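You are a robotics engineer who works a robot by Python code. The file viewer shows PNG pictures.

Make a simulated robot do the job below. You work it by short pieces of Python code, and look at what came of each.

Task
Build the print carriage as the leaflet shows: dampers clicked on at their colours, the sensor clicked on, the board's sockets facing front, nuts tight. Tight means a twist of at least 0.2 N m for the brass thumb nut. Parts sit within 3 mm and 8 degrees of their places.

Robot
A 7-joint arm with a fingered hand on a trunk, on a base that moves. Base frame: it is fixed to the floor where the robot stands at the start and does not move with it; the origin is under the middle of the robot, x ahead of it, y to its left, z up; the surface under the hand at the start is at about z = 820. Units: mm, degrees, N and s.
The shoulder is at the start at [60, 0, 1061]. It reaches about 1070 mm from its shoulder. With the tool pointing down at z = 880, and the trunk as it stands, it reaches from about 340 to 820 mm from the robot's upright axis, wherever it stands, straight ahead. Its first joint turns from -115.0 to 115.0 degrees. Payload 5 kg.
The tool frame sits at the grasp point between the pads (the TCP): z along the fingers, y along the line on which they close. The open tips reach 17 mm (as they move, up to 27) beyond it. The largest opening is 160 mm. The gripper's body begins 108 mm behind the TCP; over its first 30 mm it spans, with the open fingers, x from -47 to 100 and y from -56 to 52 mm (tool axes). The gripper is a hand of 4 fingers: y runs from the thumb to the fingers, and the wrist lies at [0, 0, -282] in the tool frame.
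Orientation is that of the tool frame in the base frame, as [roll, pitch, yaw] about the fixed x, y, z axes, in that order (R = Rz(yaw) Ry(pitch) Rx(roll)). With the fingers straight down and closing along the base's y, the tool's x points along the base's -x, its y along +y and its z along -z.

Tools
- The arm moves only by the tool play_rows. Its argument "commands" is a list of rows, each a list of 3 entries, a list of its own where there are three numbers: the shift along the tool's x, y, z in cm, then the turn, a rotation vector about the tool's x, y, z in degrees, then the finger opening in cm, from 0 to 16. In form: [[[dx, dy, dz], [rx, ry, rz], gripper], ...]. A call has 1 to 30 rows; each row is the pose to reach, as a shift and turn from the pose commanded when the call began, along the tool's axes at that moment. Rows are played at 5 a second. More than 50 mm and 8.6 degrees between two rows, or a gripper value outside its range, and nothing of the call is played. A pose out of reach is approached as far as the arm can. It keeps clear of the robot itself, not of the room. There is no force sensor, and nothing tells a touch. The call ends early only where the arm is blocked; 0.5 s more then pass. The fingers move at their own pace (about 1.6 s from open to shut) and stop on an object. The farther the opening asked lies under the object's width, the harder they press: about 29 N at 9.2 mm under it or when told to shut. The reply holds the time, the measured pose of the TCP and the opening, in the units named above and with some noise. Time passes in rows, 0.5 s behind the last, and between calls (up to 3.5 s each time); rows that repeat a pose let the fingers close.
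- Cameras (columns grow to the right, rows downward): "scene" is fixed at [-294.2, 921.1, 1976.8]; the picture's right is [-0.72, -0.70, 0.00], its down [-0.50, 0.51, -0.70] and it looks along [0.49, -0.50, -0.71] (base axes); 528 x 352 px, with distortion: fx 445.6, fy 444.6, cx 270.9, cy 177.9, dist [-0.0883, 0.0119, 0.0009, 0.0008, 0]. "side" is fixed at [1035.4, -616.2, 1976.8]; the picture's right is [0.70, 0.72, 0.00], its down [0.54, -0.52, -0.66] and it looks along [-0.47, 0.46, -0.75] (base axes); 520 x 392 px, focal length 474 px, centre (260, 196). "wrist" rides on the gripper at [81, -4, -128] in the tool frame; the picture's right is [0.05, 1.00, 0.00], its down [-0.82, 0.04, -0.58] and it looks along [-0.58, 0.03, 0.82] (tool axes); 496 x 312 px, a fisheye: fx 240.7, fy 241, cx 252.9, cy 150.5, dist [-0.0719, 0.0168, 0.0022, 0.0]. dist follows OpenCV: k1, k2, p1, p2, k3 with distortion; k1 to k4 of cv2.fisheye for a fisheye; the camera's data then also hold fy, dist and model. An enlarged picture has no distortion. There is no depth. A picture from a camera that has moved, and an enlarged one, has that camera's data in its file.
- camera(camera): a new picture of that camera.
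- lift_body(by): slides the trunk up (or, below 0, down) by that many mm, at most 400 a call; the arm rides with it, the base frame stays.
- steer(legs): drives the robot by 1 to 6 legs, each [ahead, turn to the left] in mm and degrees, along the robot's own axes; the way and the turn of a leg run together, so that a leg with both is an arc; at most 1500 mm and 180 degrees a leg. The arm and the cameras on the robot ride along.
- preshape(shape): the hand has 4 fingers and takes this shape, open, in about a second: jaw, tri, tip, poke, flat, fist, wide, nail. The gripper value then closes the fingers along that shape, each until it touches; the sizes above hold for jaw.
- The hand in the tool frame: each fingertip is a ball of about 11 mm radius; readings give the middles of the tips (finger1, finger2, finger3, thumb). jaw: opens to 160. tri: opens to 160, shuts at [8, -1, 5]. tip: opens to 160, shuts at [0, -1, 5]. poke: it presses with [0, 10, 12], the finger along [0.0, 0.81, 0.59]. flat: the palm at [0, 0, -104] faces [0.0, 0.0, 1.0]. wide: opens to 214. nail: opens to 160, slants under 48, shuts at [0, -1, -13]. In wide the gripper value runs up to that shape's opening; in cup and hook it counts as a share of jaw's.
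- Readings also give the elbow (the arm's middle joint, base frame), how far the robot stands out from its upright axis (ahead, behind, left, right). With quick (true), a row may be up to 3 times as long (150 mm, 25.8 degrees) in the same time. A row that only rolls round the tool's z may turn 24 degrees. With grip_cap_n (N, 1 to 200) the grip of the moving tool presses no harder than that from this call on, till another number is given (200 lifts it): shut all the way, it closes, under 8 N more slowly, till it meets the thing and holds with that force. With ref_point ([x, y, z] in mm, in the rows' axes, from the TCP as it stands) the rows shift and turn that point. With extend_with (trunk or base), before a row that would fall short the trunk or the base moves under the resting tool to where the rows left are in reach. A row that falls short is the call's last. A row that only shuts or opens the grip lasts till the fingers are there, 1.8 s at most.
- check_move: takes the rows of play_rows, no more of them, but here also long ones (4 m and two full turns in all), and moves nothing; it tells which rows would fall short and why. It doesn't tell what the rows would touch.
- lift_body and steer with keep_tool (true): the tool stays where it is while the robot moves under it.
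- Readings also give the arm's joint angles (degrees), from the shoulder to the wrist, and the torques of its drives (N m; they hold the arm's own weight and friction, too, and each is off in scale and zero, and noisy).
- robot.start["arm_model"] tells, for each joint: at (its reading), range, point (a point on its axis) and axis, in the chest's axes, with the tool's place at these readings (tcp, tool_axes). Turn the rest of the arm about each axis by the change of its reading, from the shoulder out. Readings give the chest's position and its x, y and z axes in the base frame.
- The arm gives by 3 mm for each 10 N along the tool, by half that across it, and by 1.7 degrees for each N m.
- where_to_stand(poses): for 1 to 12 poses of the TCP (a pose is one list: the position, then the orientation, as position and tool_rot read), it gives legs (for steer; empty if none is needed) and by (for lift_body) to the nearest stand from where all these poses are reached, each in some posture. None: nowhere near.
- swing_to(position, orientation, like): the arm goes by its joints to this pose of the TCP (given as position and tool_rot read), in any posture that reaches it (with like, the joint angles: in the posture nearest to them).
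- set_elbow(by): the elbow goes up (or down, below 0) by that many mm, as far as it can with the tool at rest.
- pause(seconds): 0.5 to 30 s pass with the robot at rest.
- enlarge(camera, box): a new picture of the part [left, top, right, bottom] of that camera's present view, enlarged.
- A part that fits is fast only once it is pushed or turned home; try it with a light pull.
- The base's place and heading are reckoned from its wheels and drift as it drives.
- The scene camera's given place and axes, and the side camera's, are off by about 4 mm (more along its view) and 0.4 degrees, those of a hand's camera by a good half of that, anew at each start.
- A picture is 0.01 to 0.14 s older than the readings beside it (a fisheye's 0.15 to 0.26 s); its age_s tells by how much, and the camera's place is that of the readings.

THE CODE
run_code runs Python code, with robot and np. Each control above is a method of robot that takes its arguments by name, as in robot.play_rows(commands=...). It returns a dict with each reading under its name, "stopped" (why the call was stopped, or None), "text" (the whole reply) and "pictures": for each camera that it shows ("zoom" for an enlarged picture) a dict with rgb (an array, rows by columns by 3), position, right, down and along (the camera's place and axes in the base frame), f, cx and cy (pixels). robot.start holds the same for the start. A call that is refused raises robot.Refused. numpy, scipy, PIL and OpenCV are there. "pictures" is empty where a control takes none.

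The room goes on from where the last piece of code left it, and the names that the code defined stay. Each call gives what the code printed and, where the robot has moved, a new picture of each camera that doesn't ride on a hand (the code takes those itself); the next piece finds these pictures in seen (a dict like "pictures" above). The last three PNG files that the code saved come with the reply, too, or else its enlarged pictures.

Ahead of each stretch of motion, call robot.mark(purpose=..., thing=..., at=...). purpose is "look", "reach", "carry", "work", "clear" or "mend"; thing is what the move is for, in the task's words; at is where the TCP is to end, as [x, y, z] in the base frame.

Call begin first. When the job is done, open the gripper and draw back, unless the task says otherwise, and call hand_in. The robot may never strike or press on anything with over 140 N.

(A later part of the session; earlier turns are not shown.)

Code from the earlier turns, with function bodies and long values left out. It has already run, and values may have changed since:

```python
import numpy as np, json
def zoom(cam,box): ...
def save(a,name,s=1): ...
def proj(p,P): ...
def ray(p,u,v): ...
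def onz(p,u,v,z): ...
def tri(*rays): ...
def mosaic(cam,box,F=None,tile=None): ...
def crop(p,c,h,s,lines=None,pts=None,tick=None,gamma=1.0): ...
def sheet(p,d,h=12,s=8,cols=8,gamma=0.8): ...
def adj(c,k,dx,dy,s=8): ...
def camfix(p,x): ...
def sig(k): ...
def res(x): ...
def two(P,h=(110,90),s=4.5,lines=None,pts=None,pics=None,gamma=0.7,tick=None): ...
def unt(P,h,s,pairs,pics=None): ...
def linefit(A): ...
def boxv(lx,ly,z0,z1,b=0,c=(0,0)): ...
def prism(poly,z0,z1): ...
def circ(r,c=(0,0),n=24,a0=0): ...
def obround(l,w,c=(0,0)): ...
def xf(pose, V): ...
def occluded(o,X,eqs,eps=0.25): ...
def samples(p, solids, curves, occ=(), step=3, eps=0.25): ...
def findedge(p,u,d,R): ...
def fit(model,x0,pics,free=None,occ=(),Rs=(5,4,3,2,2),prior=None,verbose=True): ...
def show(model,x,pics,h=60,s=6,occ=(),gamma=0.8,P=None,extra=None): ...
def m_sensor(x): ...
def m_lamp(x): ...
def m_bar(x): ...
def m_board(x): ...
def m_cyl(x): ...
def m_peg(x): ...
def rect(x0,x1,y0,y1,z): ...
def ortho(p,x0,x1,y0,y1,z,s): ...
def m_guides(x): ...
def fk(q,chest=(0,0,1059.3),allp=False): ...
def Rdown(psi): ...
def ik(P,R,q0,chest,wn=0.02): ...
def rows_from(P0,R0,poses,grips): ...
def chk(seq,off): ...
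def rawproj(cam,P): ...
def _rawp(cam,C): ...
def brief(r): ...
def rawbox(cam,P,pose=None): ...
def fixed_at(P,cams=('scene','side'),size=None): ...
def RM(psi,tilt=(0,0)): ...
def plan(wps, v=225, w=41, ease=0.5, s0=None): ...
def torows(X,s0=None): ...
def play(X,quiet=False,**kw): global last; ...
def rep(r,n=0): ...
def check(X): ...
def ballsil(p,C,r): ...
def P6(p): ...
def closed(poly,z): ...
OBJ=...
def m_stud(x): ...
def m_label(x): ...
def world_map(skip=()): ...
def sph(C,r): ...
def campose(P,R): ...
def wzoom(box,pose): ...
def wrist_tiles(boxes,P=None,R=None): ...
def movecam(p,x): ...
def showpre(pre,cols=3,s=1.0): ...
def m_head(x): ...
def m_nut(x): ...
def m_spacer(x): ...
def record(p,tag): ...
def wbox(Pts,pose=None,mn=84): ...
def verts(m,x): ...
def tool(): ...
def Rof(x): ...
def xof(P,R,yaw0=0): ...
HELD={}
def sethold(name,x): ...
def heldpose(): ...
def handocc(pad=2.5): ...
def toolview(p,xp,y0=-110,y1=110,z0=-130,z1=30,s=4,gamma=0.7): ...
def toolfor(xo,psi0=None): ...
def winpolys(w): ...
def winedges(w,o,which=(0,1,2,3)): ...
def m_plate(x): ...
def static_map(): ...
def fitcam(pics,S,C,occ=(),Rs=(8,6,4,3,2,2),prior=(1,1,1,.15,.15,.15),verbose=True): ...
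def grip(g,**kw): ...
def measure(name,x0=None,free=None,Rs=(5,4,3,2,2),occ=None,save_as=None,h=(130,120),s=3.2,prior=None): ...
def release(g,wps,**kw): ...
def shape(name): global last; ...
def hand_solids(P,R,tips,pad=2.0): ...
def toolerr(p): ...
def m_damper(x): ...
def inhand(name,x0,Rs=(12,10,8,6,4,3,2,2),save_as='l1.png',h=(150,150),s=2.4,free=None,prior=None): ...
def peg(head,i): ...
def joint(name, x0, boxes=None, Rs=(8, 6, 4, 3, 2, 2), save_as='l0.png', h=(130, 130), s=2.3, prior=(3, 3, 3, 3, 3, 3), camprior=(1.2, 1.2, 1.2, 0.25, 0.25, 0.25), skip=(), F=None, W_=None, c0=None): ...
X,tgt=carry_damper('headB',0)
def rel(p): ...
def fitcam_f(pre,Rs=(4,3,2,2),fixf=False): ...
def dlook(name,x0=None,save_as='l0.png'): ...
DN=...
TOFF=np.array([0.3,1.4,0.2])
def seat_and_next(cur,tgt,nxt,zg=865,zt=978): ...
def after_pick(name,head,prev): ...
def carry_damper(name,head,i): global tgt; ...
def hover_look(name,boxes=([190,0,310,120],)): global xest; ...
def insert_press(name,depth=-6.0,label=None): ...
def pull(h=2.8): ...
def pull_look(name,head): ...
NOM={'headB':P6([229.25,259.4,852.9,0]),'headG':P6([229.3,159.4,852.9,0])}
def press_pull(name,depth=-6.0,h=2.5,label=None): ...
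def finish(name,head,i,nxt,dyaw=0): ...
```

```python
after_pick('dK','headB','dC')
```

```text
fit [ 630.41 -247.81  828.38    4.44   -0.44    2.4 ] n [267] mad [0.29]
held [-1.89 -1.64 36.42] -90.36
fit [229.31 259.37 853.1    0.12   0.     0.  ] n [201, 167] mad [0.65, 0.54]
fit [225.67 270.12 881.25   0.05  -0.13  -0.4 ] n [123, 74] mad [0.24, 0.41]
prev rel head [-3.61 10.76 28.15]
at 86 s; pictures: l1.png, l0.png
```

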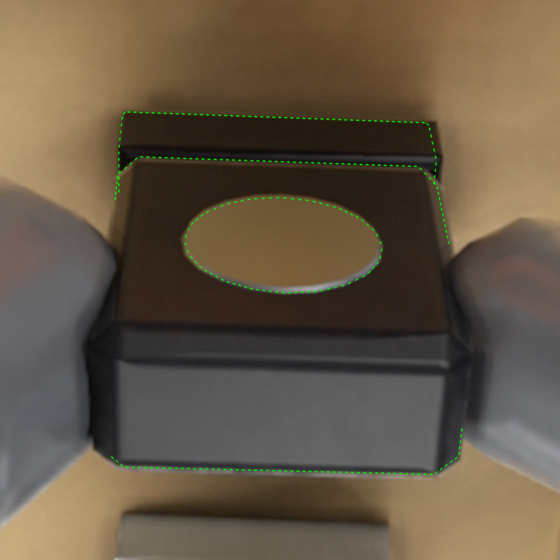

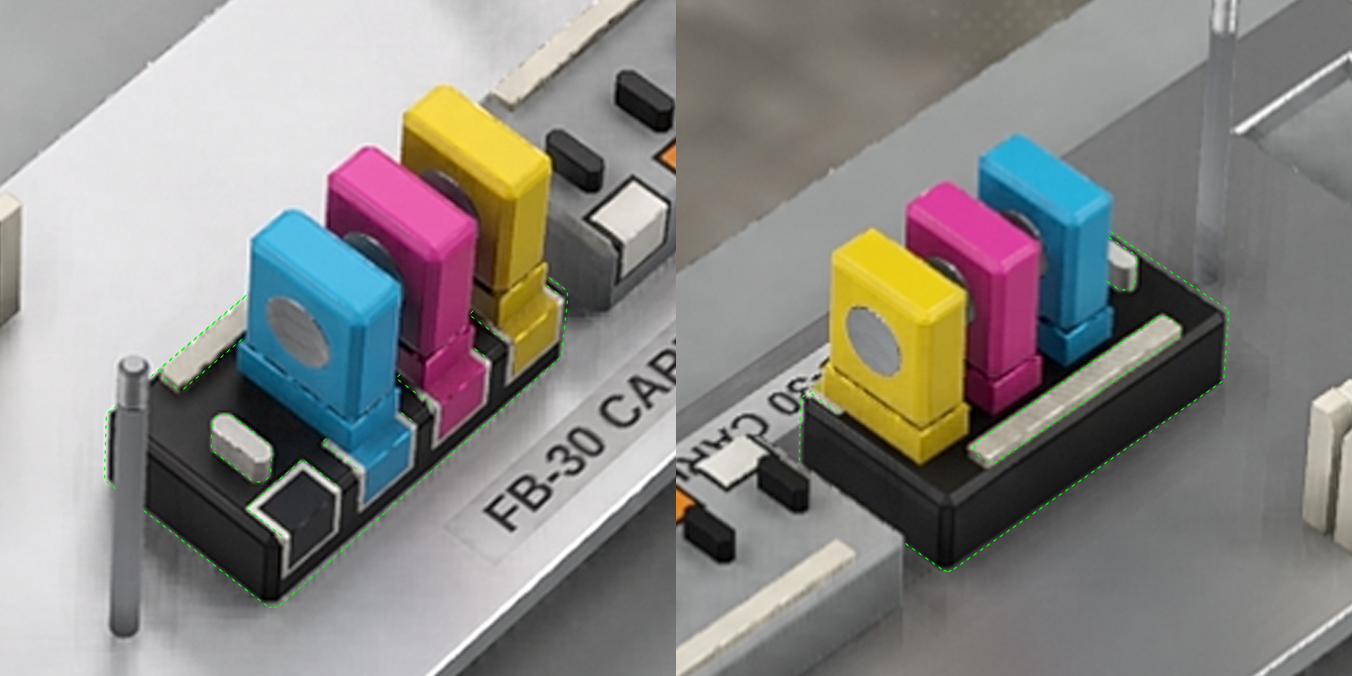

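```python
x0=OBJ['dK'][1]-np.r_[TOFF,0,0,0];x0[2]=830.9
xw,W_=inhand('dK',x0,free=[0,1,3,4,5],Rs=(16,12,10,8,6,4,3,2,2),save_as=None,prior=(3,3,1,.5,.5,.5));sethold('dK',xw);print(HELD['t'])
OBJ['headB']=(m_head,P6([229.3,259.25,852.95,0.1]))
for k,i in(('dY',0),('dM',1),('dC',2)): OBJ[k]=(m_damper,peg('headB',i))
carry_damper('dK','headB',3)
```

```text
fit [ 630.73 -246.71  830.9     5.04   -1.6     1.21] n [282] mad [0.3]
[-0.82407035 -1.22693081 33.9       ]
23 every row is in reach
rows 23 t 91.4 cmd [226.  291.6 924. ] psi 89.5 g 19.0 | read-cmd [-0.2  1.4  1.4] rot [ 0.11 -0.06 -0.17] grip 27.4
  tips [[29.3, 95.2, 3.8], [-0.4, 22.7, 4.8], [-30.4, 95.2, 4.8], [0.3, -23.7, 3.0]] 
  q [-2.7, 22.3, 47.4, 129.4, -38.4, 42.2, 59.8] tau [0.22, -15.79, 2.93, -7.4, -0.1, -0.25, -0.03] cz 1145.6
at 91 s; pictures: scene, side, 333_zoom.png
```

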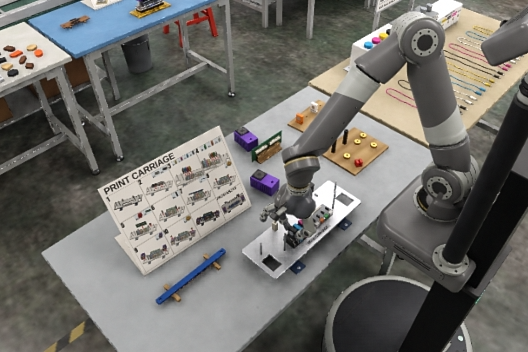

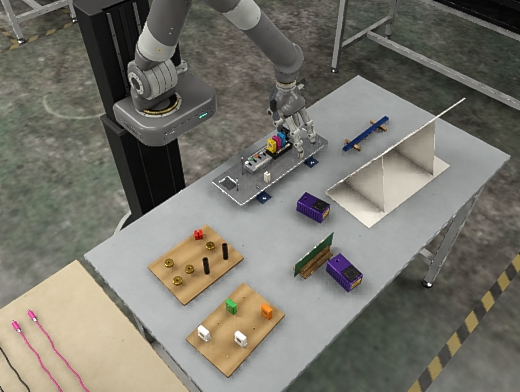

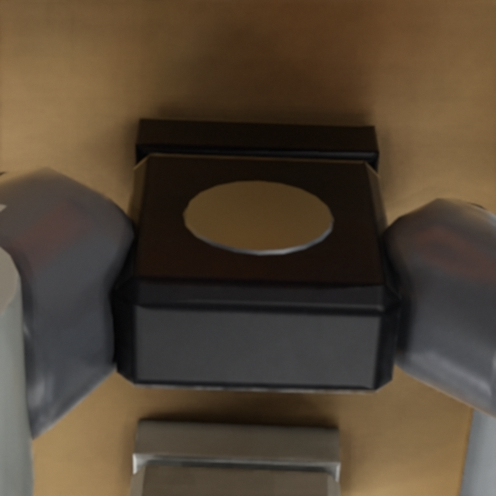

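```python
hover_look('dK')
```

```text
joint [225.15 292.35 892.25  -0.35   0.73   0.08] cam [-0.67 -0.    1.7   0.09 -0.11 -0.07] n [244, 97, 44, 283, 165] mad [0.17, 0.33, 0.41, 0.36, 0.38]
fit [224.78 292.42 892.26   0.01   0.71  -0.16] n [97, 40] mad [0.29, 0.39]
cmd err [-0.3 -0.6  9.1 -0.4  0.   0.4] 
joint err [-0.44  0.1  11.3  -0.45  0.73  0.08] 
fixed err [-0.81  0.18 11.3  -0.09  0.71 -0.16]
at 91 s; pictures: l0.png
```

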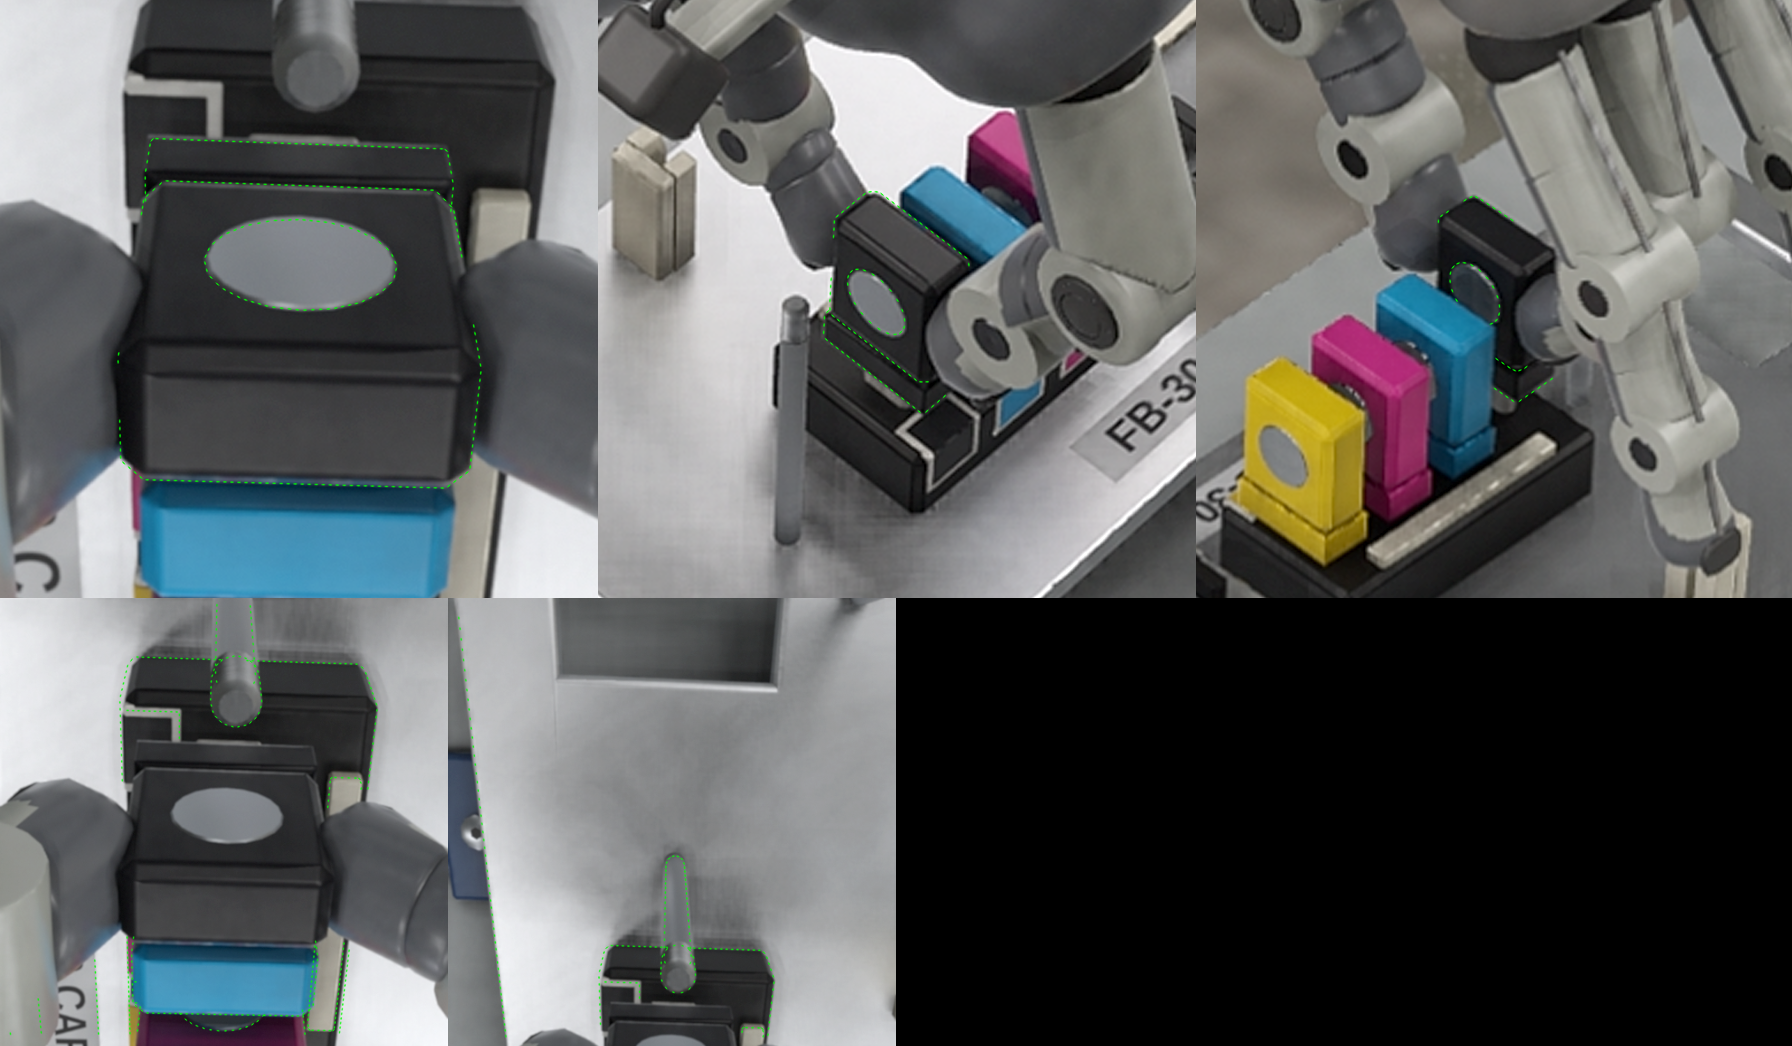

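```python
press_pull('dK',h=2.8)
```

```text
rows 7 t 93.2 cmd [226.6 291.6 906.7] psi 89.6 g 19.0 | read-cmd [-0.4  1.2  6.5] rot [0.17 0.13 0.2 ] grip 27.7
  tips [[29.3, 95.2, 3.8], [-0.4, 22.7, 4.8], [-30.4, 95.2, 4.8], [0.3, -23.7, 3.0]] 
  q [-3.8, 24.4, 46.3, 129.2, -41.0, 41.5, 61.7] tau [1.15, -10.91, 1.05, -4.66, -0.34, -0.49, -0.16] cz 1147.2
rows 4 t 94.3 cmd [226.6 291.6 915.5] psi 89.6 g 19.0 | read-cmd [ 0.8 -0.2  1.2] rot [0.07 0.23 0.2 ] grip 27.4
  tips [[29.3, 95.2, 3.8], [-0.4, 22.7, 4.8], [-30.4, 95.2, 4.8], [0.3, -23.7, 3.0]] 
  q [-3.3, 23.9, 46.9, 129.1, -40.3, 42.1, 60.8] tau [0.17, -15.94, 4.07, -8.49, 0.05, -0.27, -0.11] cz 1146.5
at 94 s; pictures: scene, side
```

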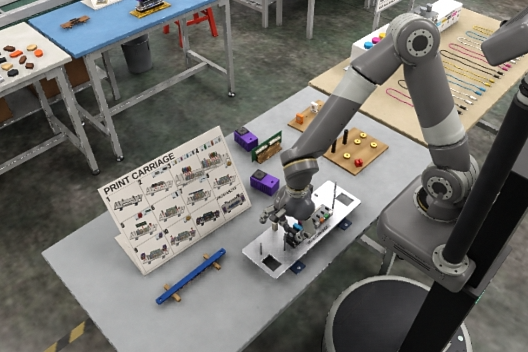

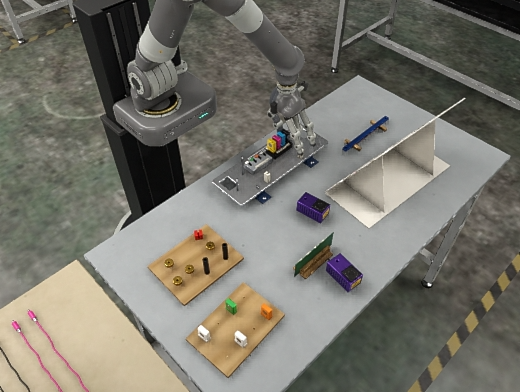

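```python
pull_look('dK','headB')
```

```text
fit [223.7  294.7  883.38  -0.54   5.09   3.52] n [92, 35] mad [0.52, 0.28]
cmd [225.59 292.24 883.76   0.1    0.     0.  ] 
in hand (wrist)  [226.09 291.96 882.45  -0.2    0.15   0.29]
damper-target [-1.89  2.46  2.42 -0.64  5.09  3.52]
fit [228.86 259.8  855.64  -0.25   0.99   1.01] n [60, 155] mad [0.24, 0.28]
damper rel head [-5.8  35.35 27.03]
at 94 s; pictures: l0.png, l1.png
```

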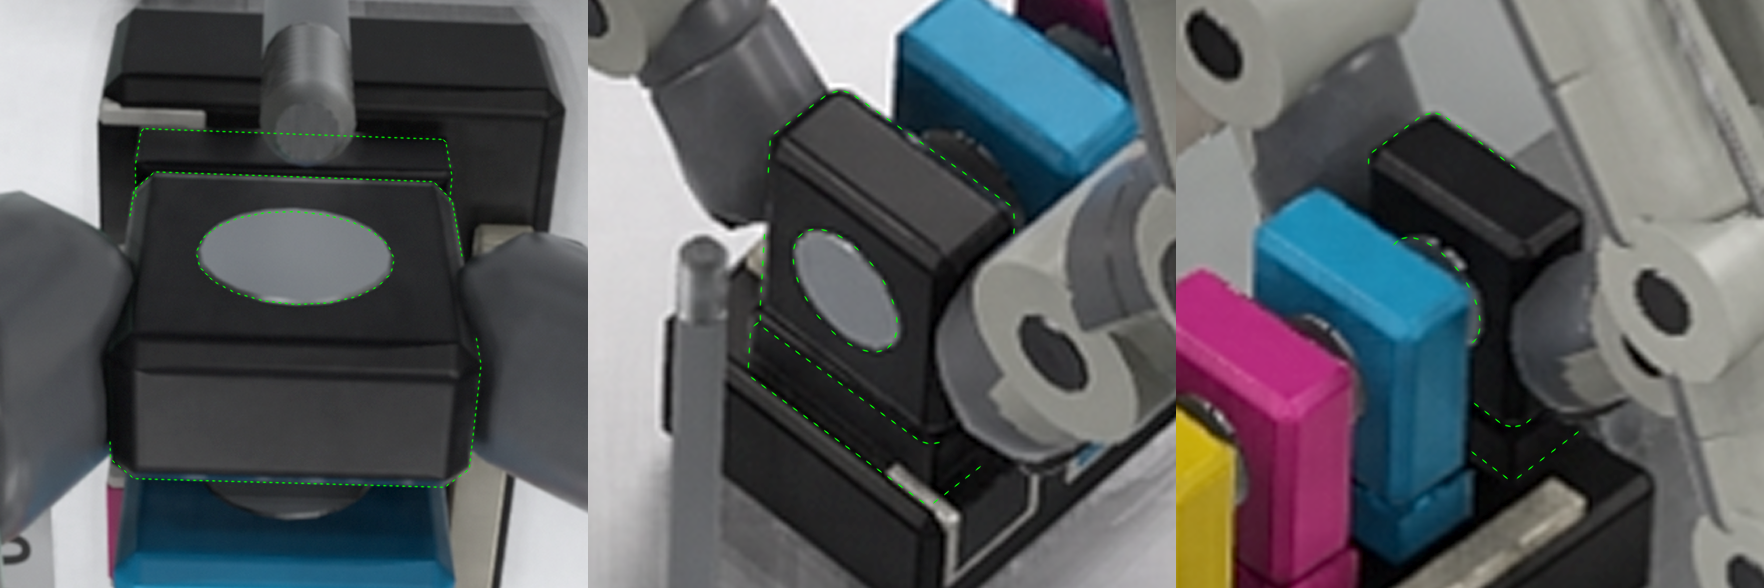

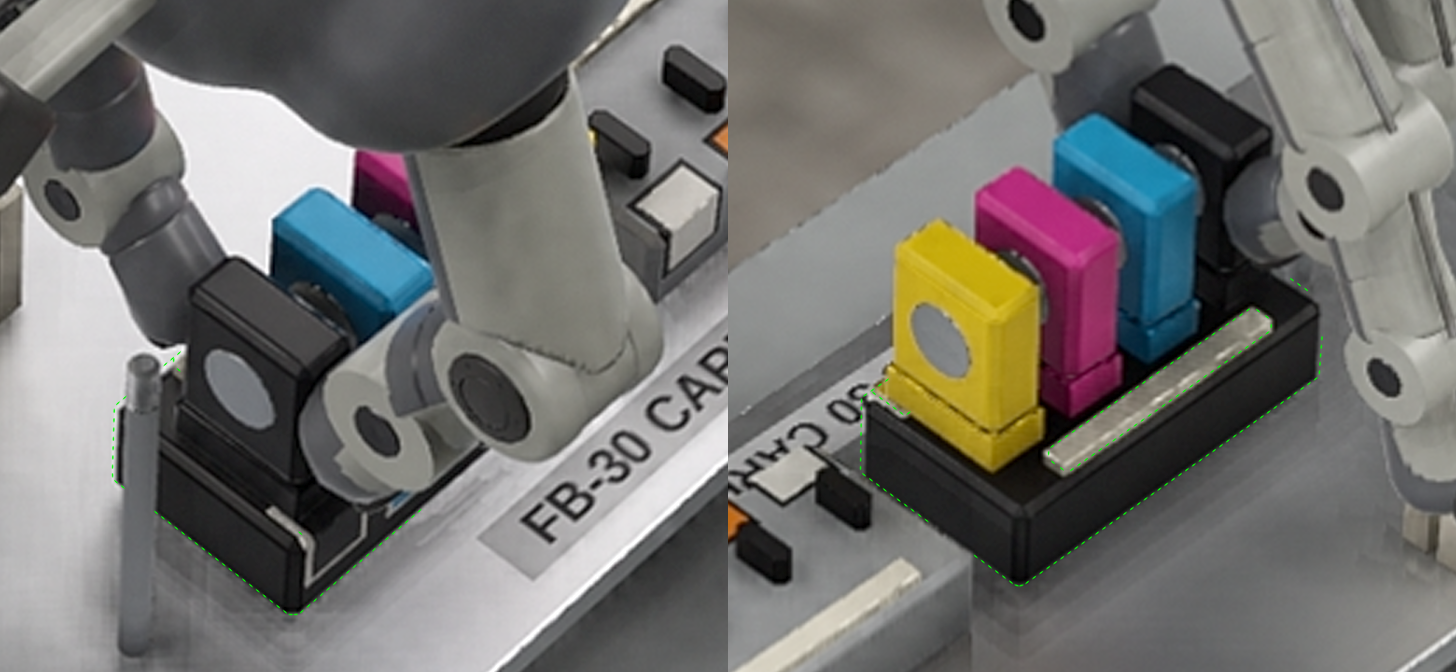

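```python
OBJ['dK']=(m_damper,P6([225.8,292.3,884.0,0]))
finish('dK','headB',3,'dW2',-0.2)
```

```text
27 every row is in reach
rows 21 t 102.5 cmd [ 636.1 -295.6  864.8] psi 95.2 g 19.0 | read-cmd [0.7 0.7 1.1] rot [-0.1  -0.01  0.16] grip 25.9
  tips [[30.6, 110.8, -3.0], [-0.1, 21.9, 6.2], [-29.6, 110.8, -3.7], [0.5, -24.0, 4.3]] 
  q [32.6, 71.0, 28.1, 41.9, -52.7, 84.9, -43.3] tau [0.16, -37.02, 3.46, -10.5, 0.07, -0.14, -0.1] cz 1146.6
at 102 s; pictures: scene, side
```

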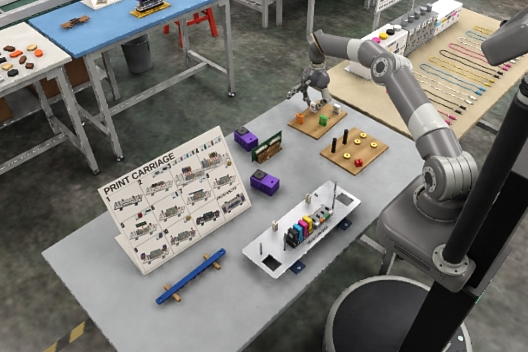

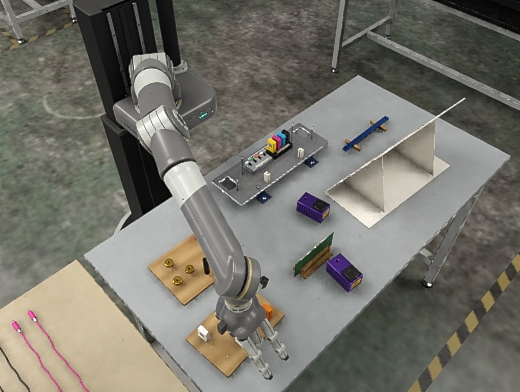

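```python
after_pick('dW2','headB','dK')
for k,i in(('dY',0),('dM',1),('dC',2),('dK',3)): OBJ[k]=(m_damper,peg('headB',i))
OBJ['headG']=(m_head,measure('headG',free=[0,1,2,3]))
```

```text
fit [ 634.85 -295.1   830.91    5.06   -0.42    1.79] n [311] mad [0.11]
held [ 0.62 -1.23 33.89] -90.18
fit [229.35 259.62 853.7   -0.23   0.     0.  ] n [133, 143] mad [0.27, 0.23]
fit [225.33 292.03 881.01   0.    -0.75  -0.06] n [101, 61] mad [0.25, 0.19]
prev rel head [-4.15 32.39 27.3 ]
fit [229.45 158.99 852.74   0.02   0.     0.  ] n [348, 365] mad [0.28, 0.36]
at 102 s; pictures: l1.png, l0.png
```

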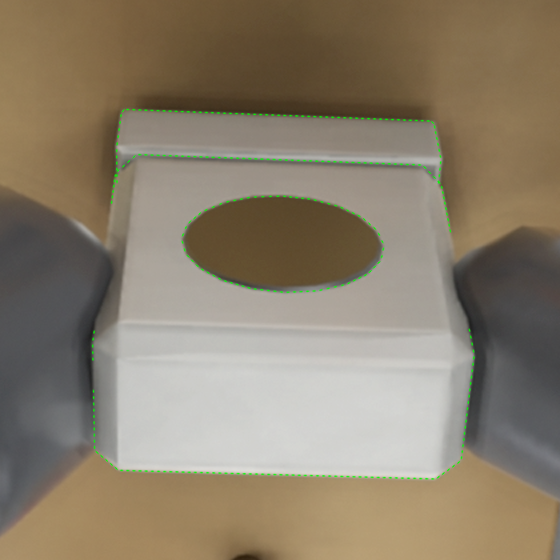

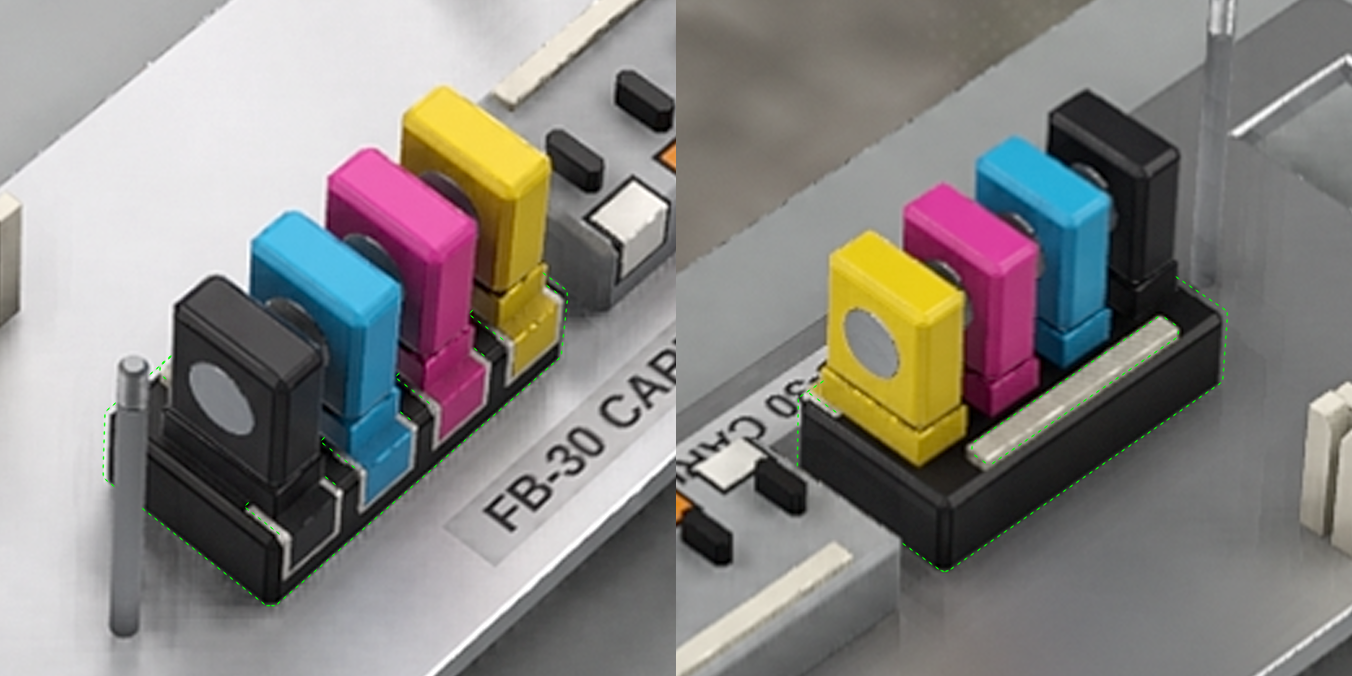

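```python
OBJ['headB']=(m_head,P6([229.1,259.05,852.9,0]))
for k,i in(('dY',0),('dM',1),('dC',2),('dK',3)): OBJ[k]=(m_damper,peg('headB',i))
carry_damper('dW2','headG',0)
```

```text
21 every row is in reach
rows 21 t 107.1 cmd [225.9 124.6 923.8] psi 89.8 g 19.0 | read-cmd [ 1.6 -0.5  0.8] rot [ 0.05  0.23 -0.1 ] grip 25.9
  tips [[30.4, 93.6, 4.5], [-0.1, 21.9, 6.2], [-29.8, 95.7, 4.9], [0.5, -24.0, 4.3]] 
  q [34.5, 10.7, 60.5, 144.6, -28.3, 35.1, 33.3] tau [-0.12, -8.23, 1.18, -7.38, -0.03, -0.17, -0.09] cz 1146.6
at 107 s; pictures: scene, side
```

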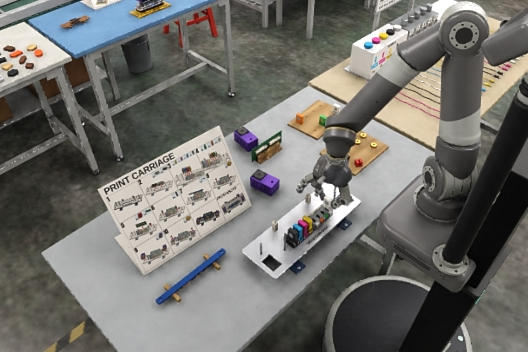

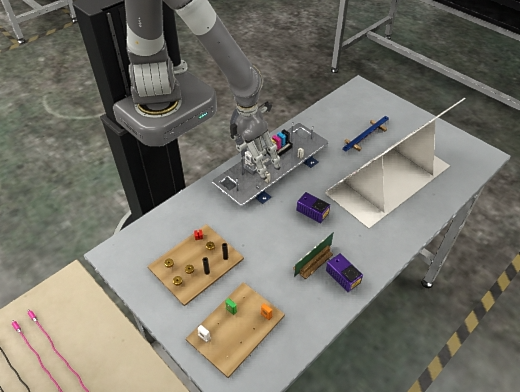

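```python
hover_look('dW2')
```

```text
joint [225.29 124.39 890.57  -0.48   0.17   0.9 ] cam [ 0.97 -1.14  0.9   0.05  0.35 -0.21] n [255, 92, 77, 277, 823] mad [0.13, 0.36, 0.37, 0.21, 0.26]
fit [225.37 124.35 890.57   0.07   0.14   0.82] n [92, 77] mad [0.32, 0.38]
cmd err [-0.3 -0.6  9.1 -0.4 -0.   0.4] 
joint err [-0.53 -1.6   9.82 -0.5   0.17  0.9 ] 
fixed err [-0.45 -1.64  9.82  0.05  0.14  0.82]
at 107 s; pictures: l0.png
```

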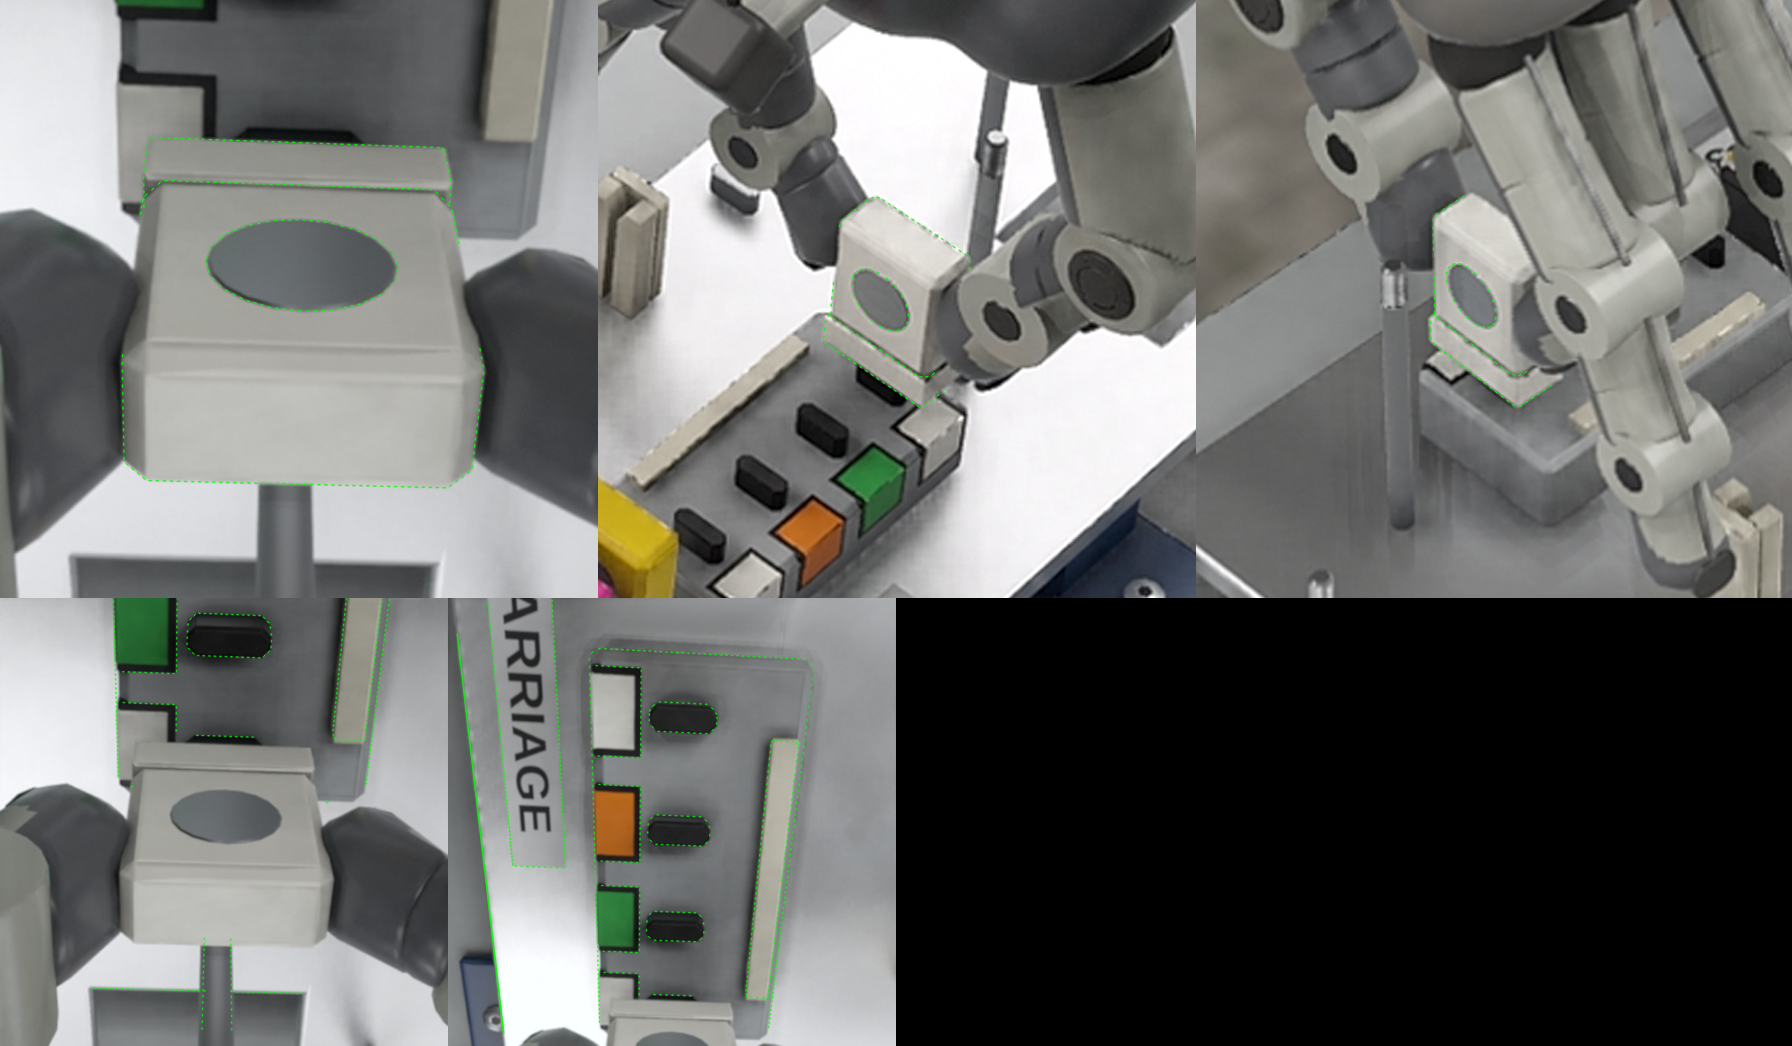

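```python
def press_pull(name,depth=-6.0,h=2.8,label=None):
    sethold(name,xest)
    g1=toolfor(tgt+[0,0,8.2,0,0,0]);g2=toolfor(tgt+[0,0,depth,0,0,0])
    X=plan([dict(g1,v=12,r=0.7),dict(g2,v=16)],ease=0.2)
    if not check(X): raise RuntimeError('reach')
    robot.mark(purpose='work',thing=label or DN[name],at=[round(v) for v in toolfor(tgt)['P']])
    play(X);pull(h)
press_pull('dW2')
```

```text
7 every row is in reach
rows 7 t 108.8 cmd [226.1 126.3 907.9] psi 89.9 g 19.0 | read-cmd [-0.7  0.9  5.3] rot [ 0.02 -0.14 -0.21] grip 26.3
  tips [[30.4, 93.6, 4.5], [0.2, 22.7, 4.7], [-29.8, 95.7, 4.9], [0.1, -24.5, 3.3]] 
  q [29.9, 12.6, 56.7, 145.2, -32.7, 32.5, 39.4] tau [0.18, -6.19, 1.18, -3.9, 0.12, -0.76, -0.14] cz 1146.8
rows 4 t 110.0 cmd [226.1 126.3 916.7] psi 89.9 g 19.0 | read-cmd [-0.   1.1 -0.2] rot [ 0.02 -0.14 -0.21] grip 26.9
  tips [[30.4, 93.6, 4.5], [0.2, 22.7, 4.7], [-29.8, 95.7, 4.9], [0.1, -24.5, 3.3]] 
  q [31.1, 11.7, 57.9, 145.1, -31.1, 33.1, 37.6] tau [0.1, -8.3, 1.17, -6.93, -0.17, -0.24, -0.07] cz 1145.3
at 110 s; pictures: scene, side
```

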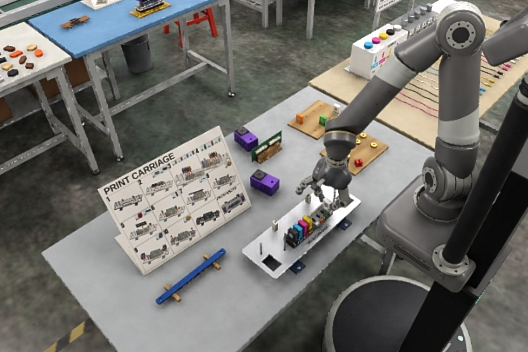

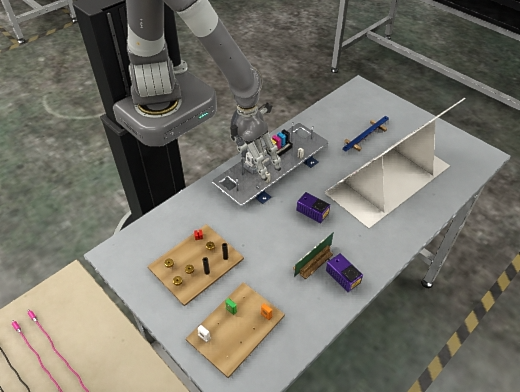

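```python
pull_look('dW2','headG')
```

```text
fit [226.18 126.3  883.93   0.37  -1.6   -0.08] n [95, 76] mad [0.28, 0.43]
cmd [225.81 125.99 883.55   0.02   0.     0.  ] 
in hand (wrist)  [226.03 126.37 883.44  -0.13  -1.32   0.61]
damper-target [ 0.37  0.31  3.18  0.35 -1.6  -0.08]
fit [230.42 159.47 855.54   0.39  -0.79  -1.83] n [290, 84] mad [0.33, 0.47]
damper rel head [ -3.57 -33.54  28.05]
at 110 s; pictures: l0.png, l1.png
```

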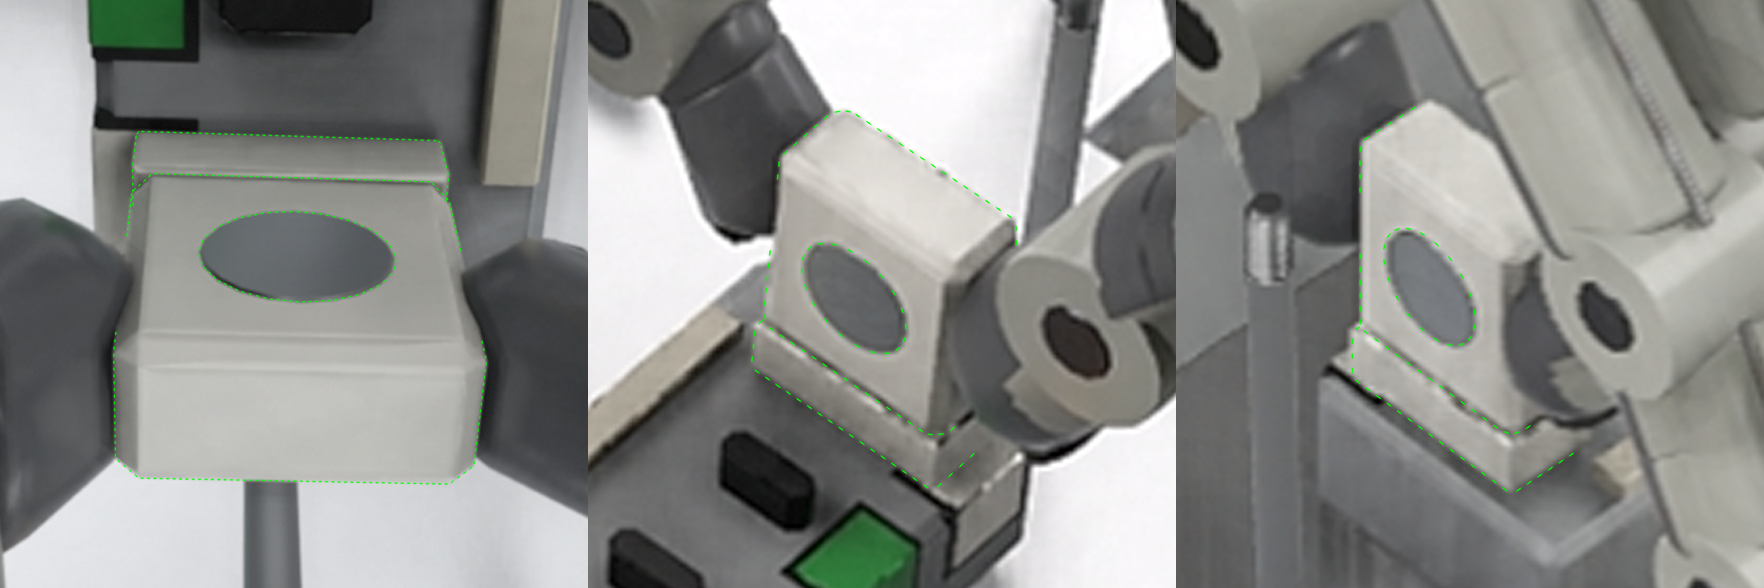

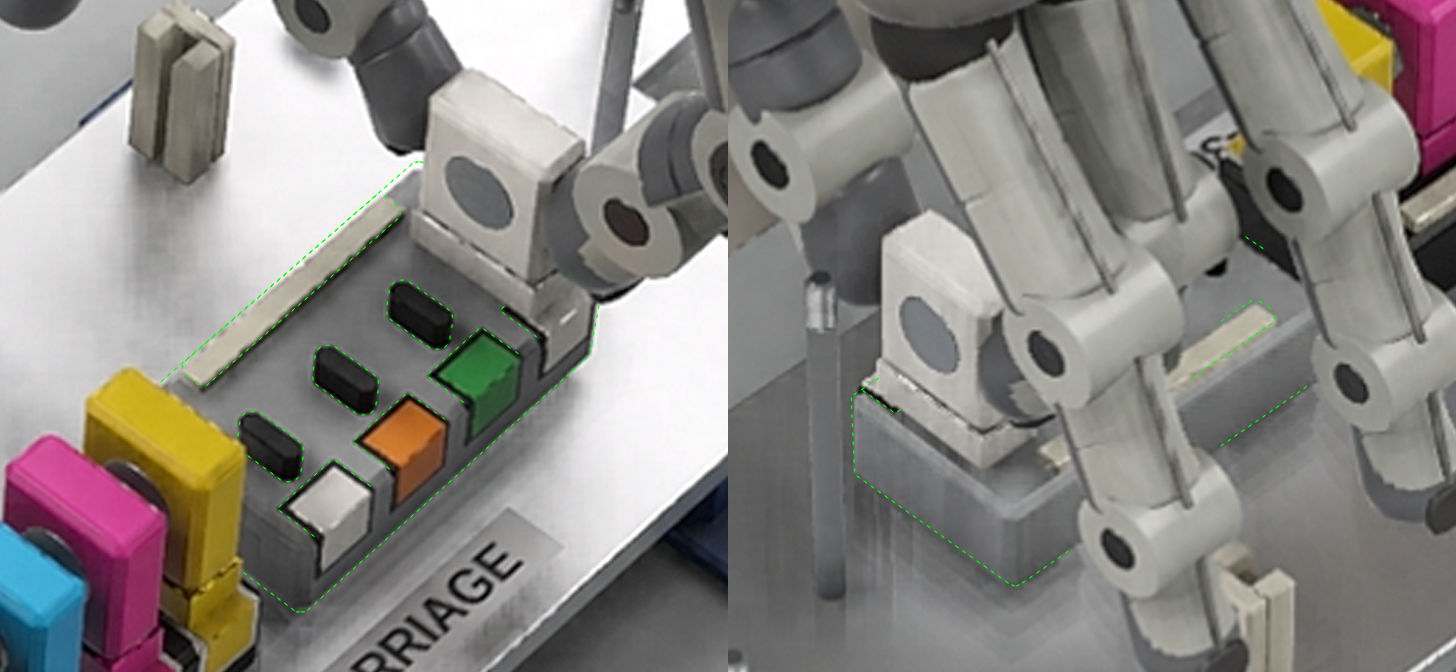

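```python
finish('dW2','headG',0,'dG',0.3)
```

```text
22 every row is in reach
rows 16 t 116.9 cmd [ 552.2 -252.6  864.8] psi 94.6 g 19.0 | read-cmd [0.3 0.4 0.2] rot [ 0.01 -0.1  -0.05] grip 28.5
  tips [[30.6, 110.9, -2.9], [0.4, 21.1, 4.8], [-30.1, 112.1, -4.9], [-0.6, -24.8, 3.2]] 
  q [42.6, 56.6, 34.1, 76.2, -52.1, 67.1, -25.4] tau [0.33, -31.64, 6.0, -9.26, 0.01, -0.12, -0.14] cz 1145.2
at 117 s; pictures: scene, side
```

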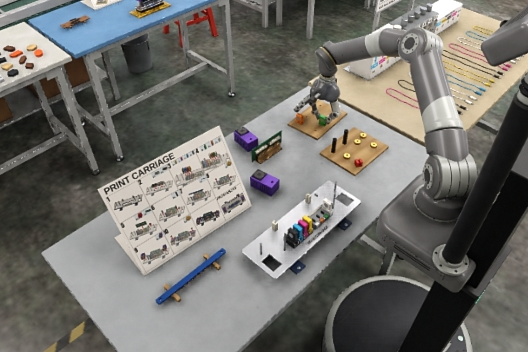

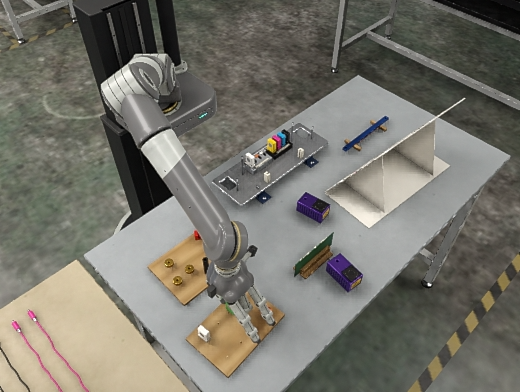

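```python
after_pick('dG','headG','dW2')
```

```text
fit [ 550.05 -253.29  829.69    5.02    0.06    1.83] n [281] mad [0.28]
held [-0.48 -2.21 35.11] -89.63
fit [229.24 159.61 852.81   0.26   0.     0.  ] n [291, 298] mad [0.39, 0.33]
fit [225.45 126.65 881.08   0.44  -0.07   0.12] n [121, 118] mad [0.38, 0.27]
prev rel head [ -3.95 -32.94  28.27]
at 117 s; pictures: l1.png, l0.png
```

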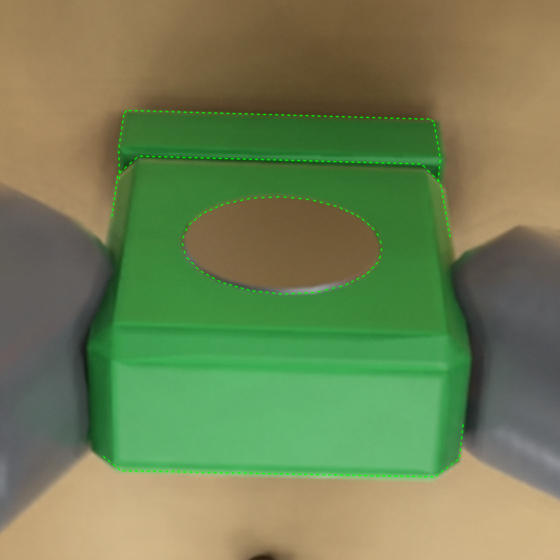

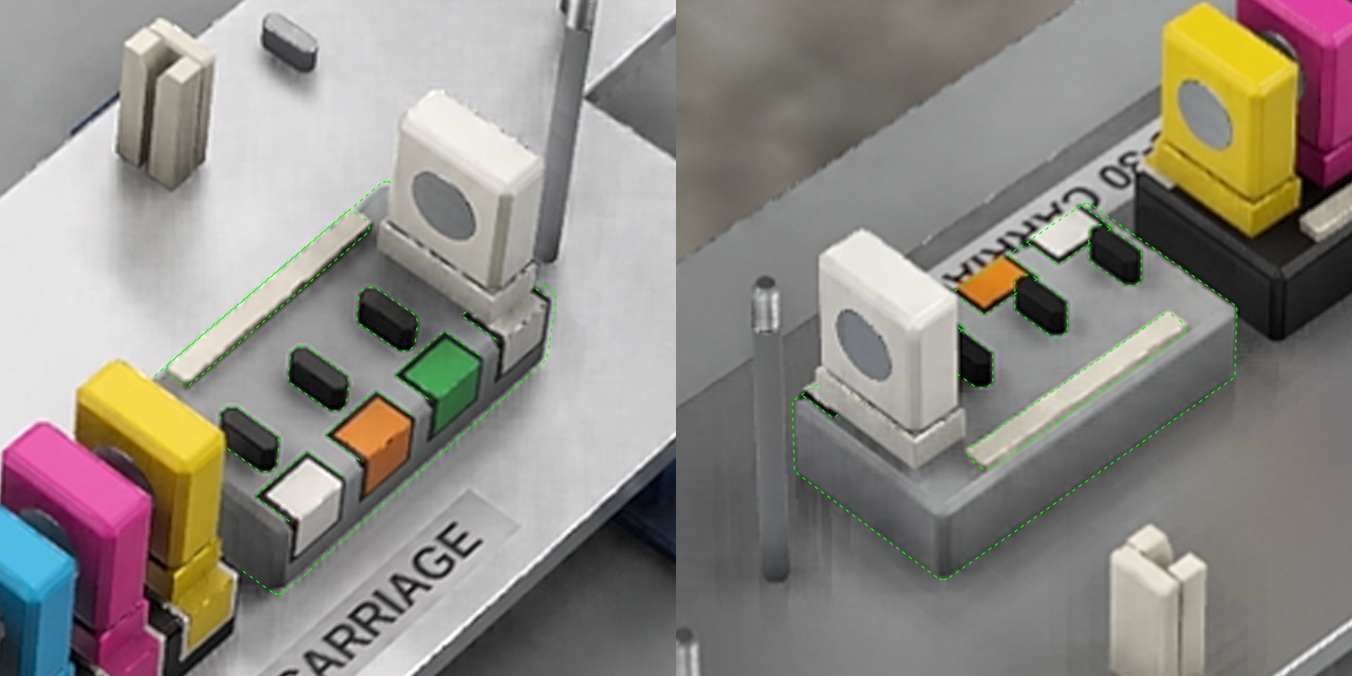

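```python
OFF=np.array([0.1,0.0,0.9,0.2,0,-0.1])
carry_damper('dG','headG',1)
```

```text
19 every row is in reach
rows 19 t 121.1 cmd [226.7 149.2 925.1] psi 89.7 g 19.0 | read-cmd [-0.2  0.3  0.8] rot [-0.09  0.12  0.21] grip 28.3
  tips [[29.9, 95.1, 4.0], [0.4, 21.1, 4.8], [-30.1, 94.0, 5.2], [-0.6, -24.8, 3.2]] 
  q [30.8, 13.4, 62.3, 142.8, -34.5, 37.2, 42.5] tau [0.63, -9.06, 1.98, -6.87, 0.02, -0.23, -0.11] cz 1145.7
at 121 s; pictures: scene, side
```

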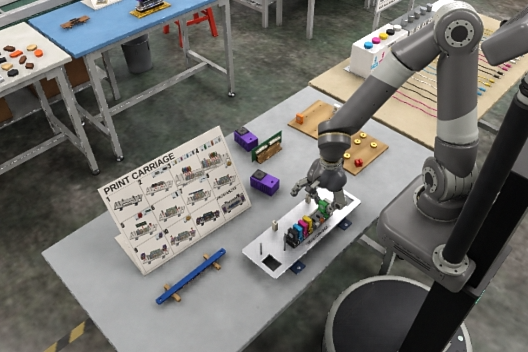

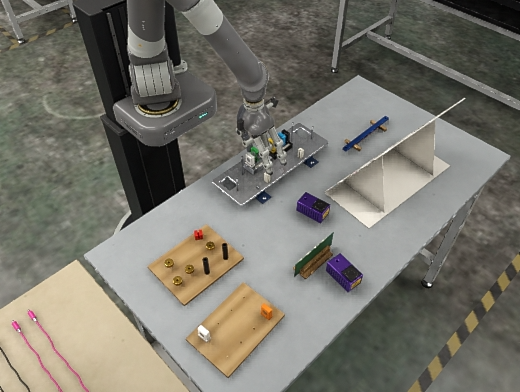

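```python
hover_look('dG')
```

```text
joint [226.53 149.31 893.85   0.1   -0.1   -0.29] cam [ 0.88 -0.68  1.96  0.11  0.22  0.12] n [259, 74, 56, 321, 872] mad [0.2, 0.6, 0.42, 0.44, 0.31]
fit [225.9  149.85 893.     0.54  -0.46  -0.25] n [95, 54] mad [0.34, 0.32]
cmd err [-0.1  0.   9.1 -0.2  0.   0.1] 
joint err [ 0.89  0.73 13.03 -0.16 -0.1  -0.29] 
fixed err [ 0.26  1.27 12.18  0.29 -0.46 -0.25]
at 121 s; pictures: l0.png
```

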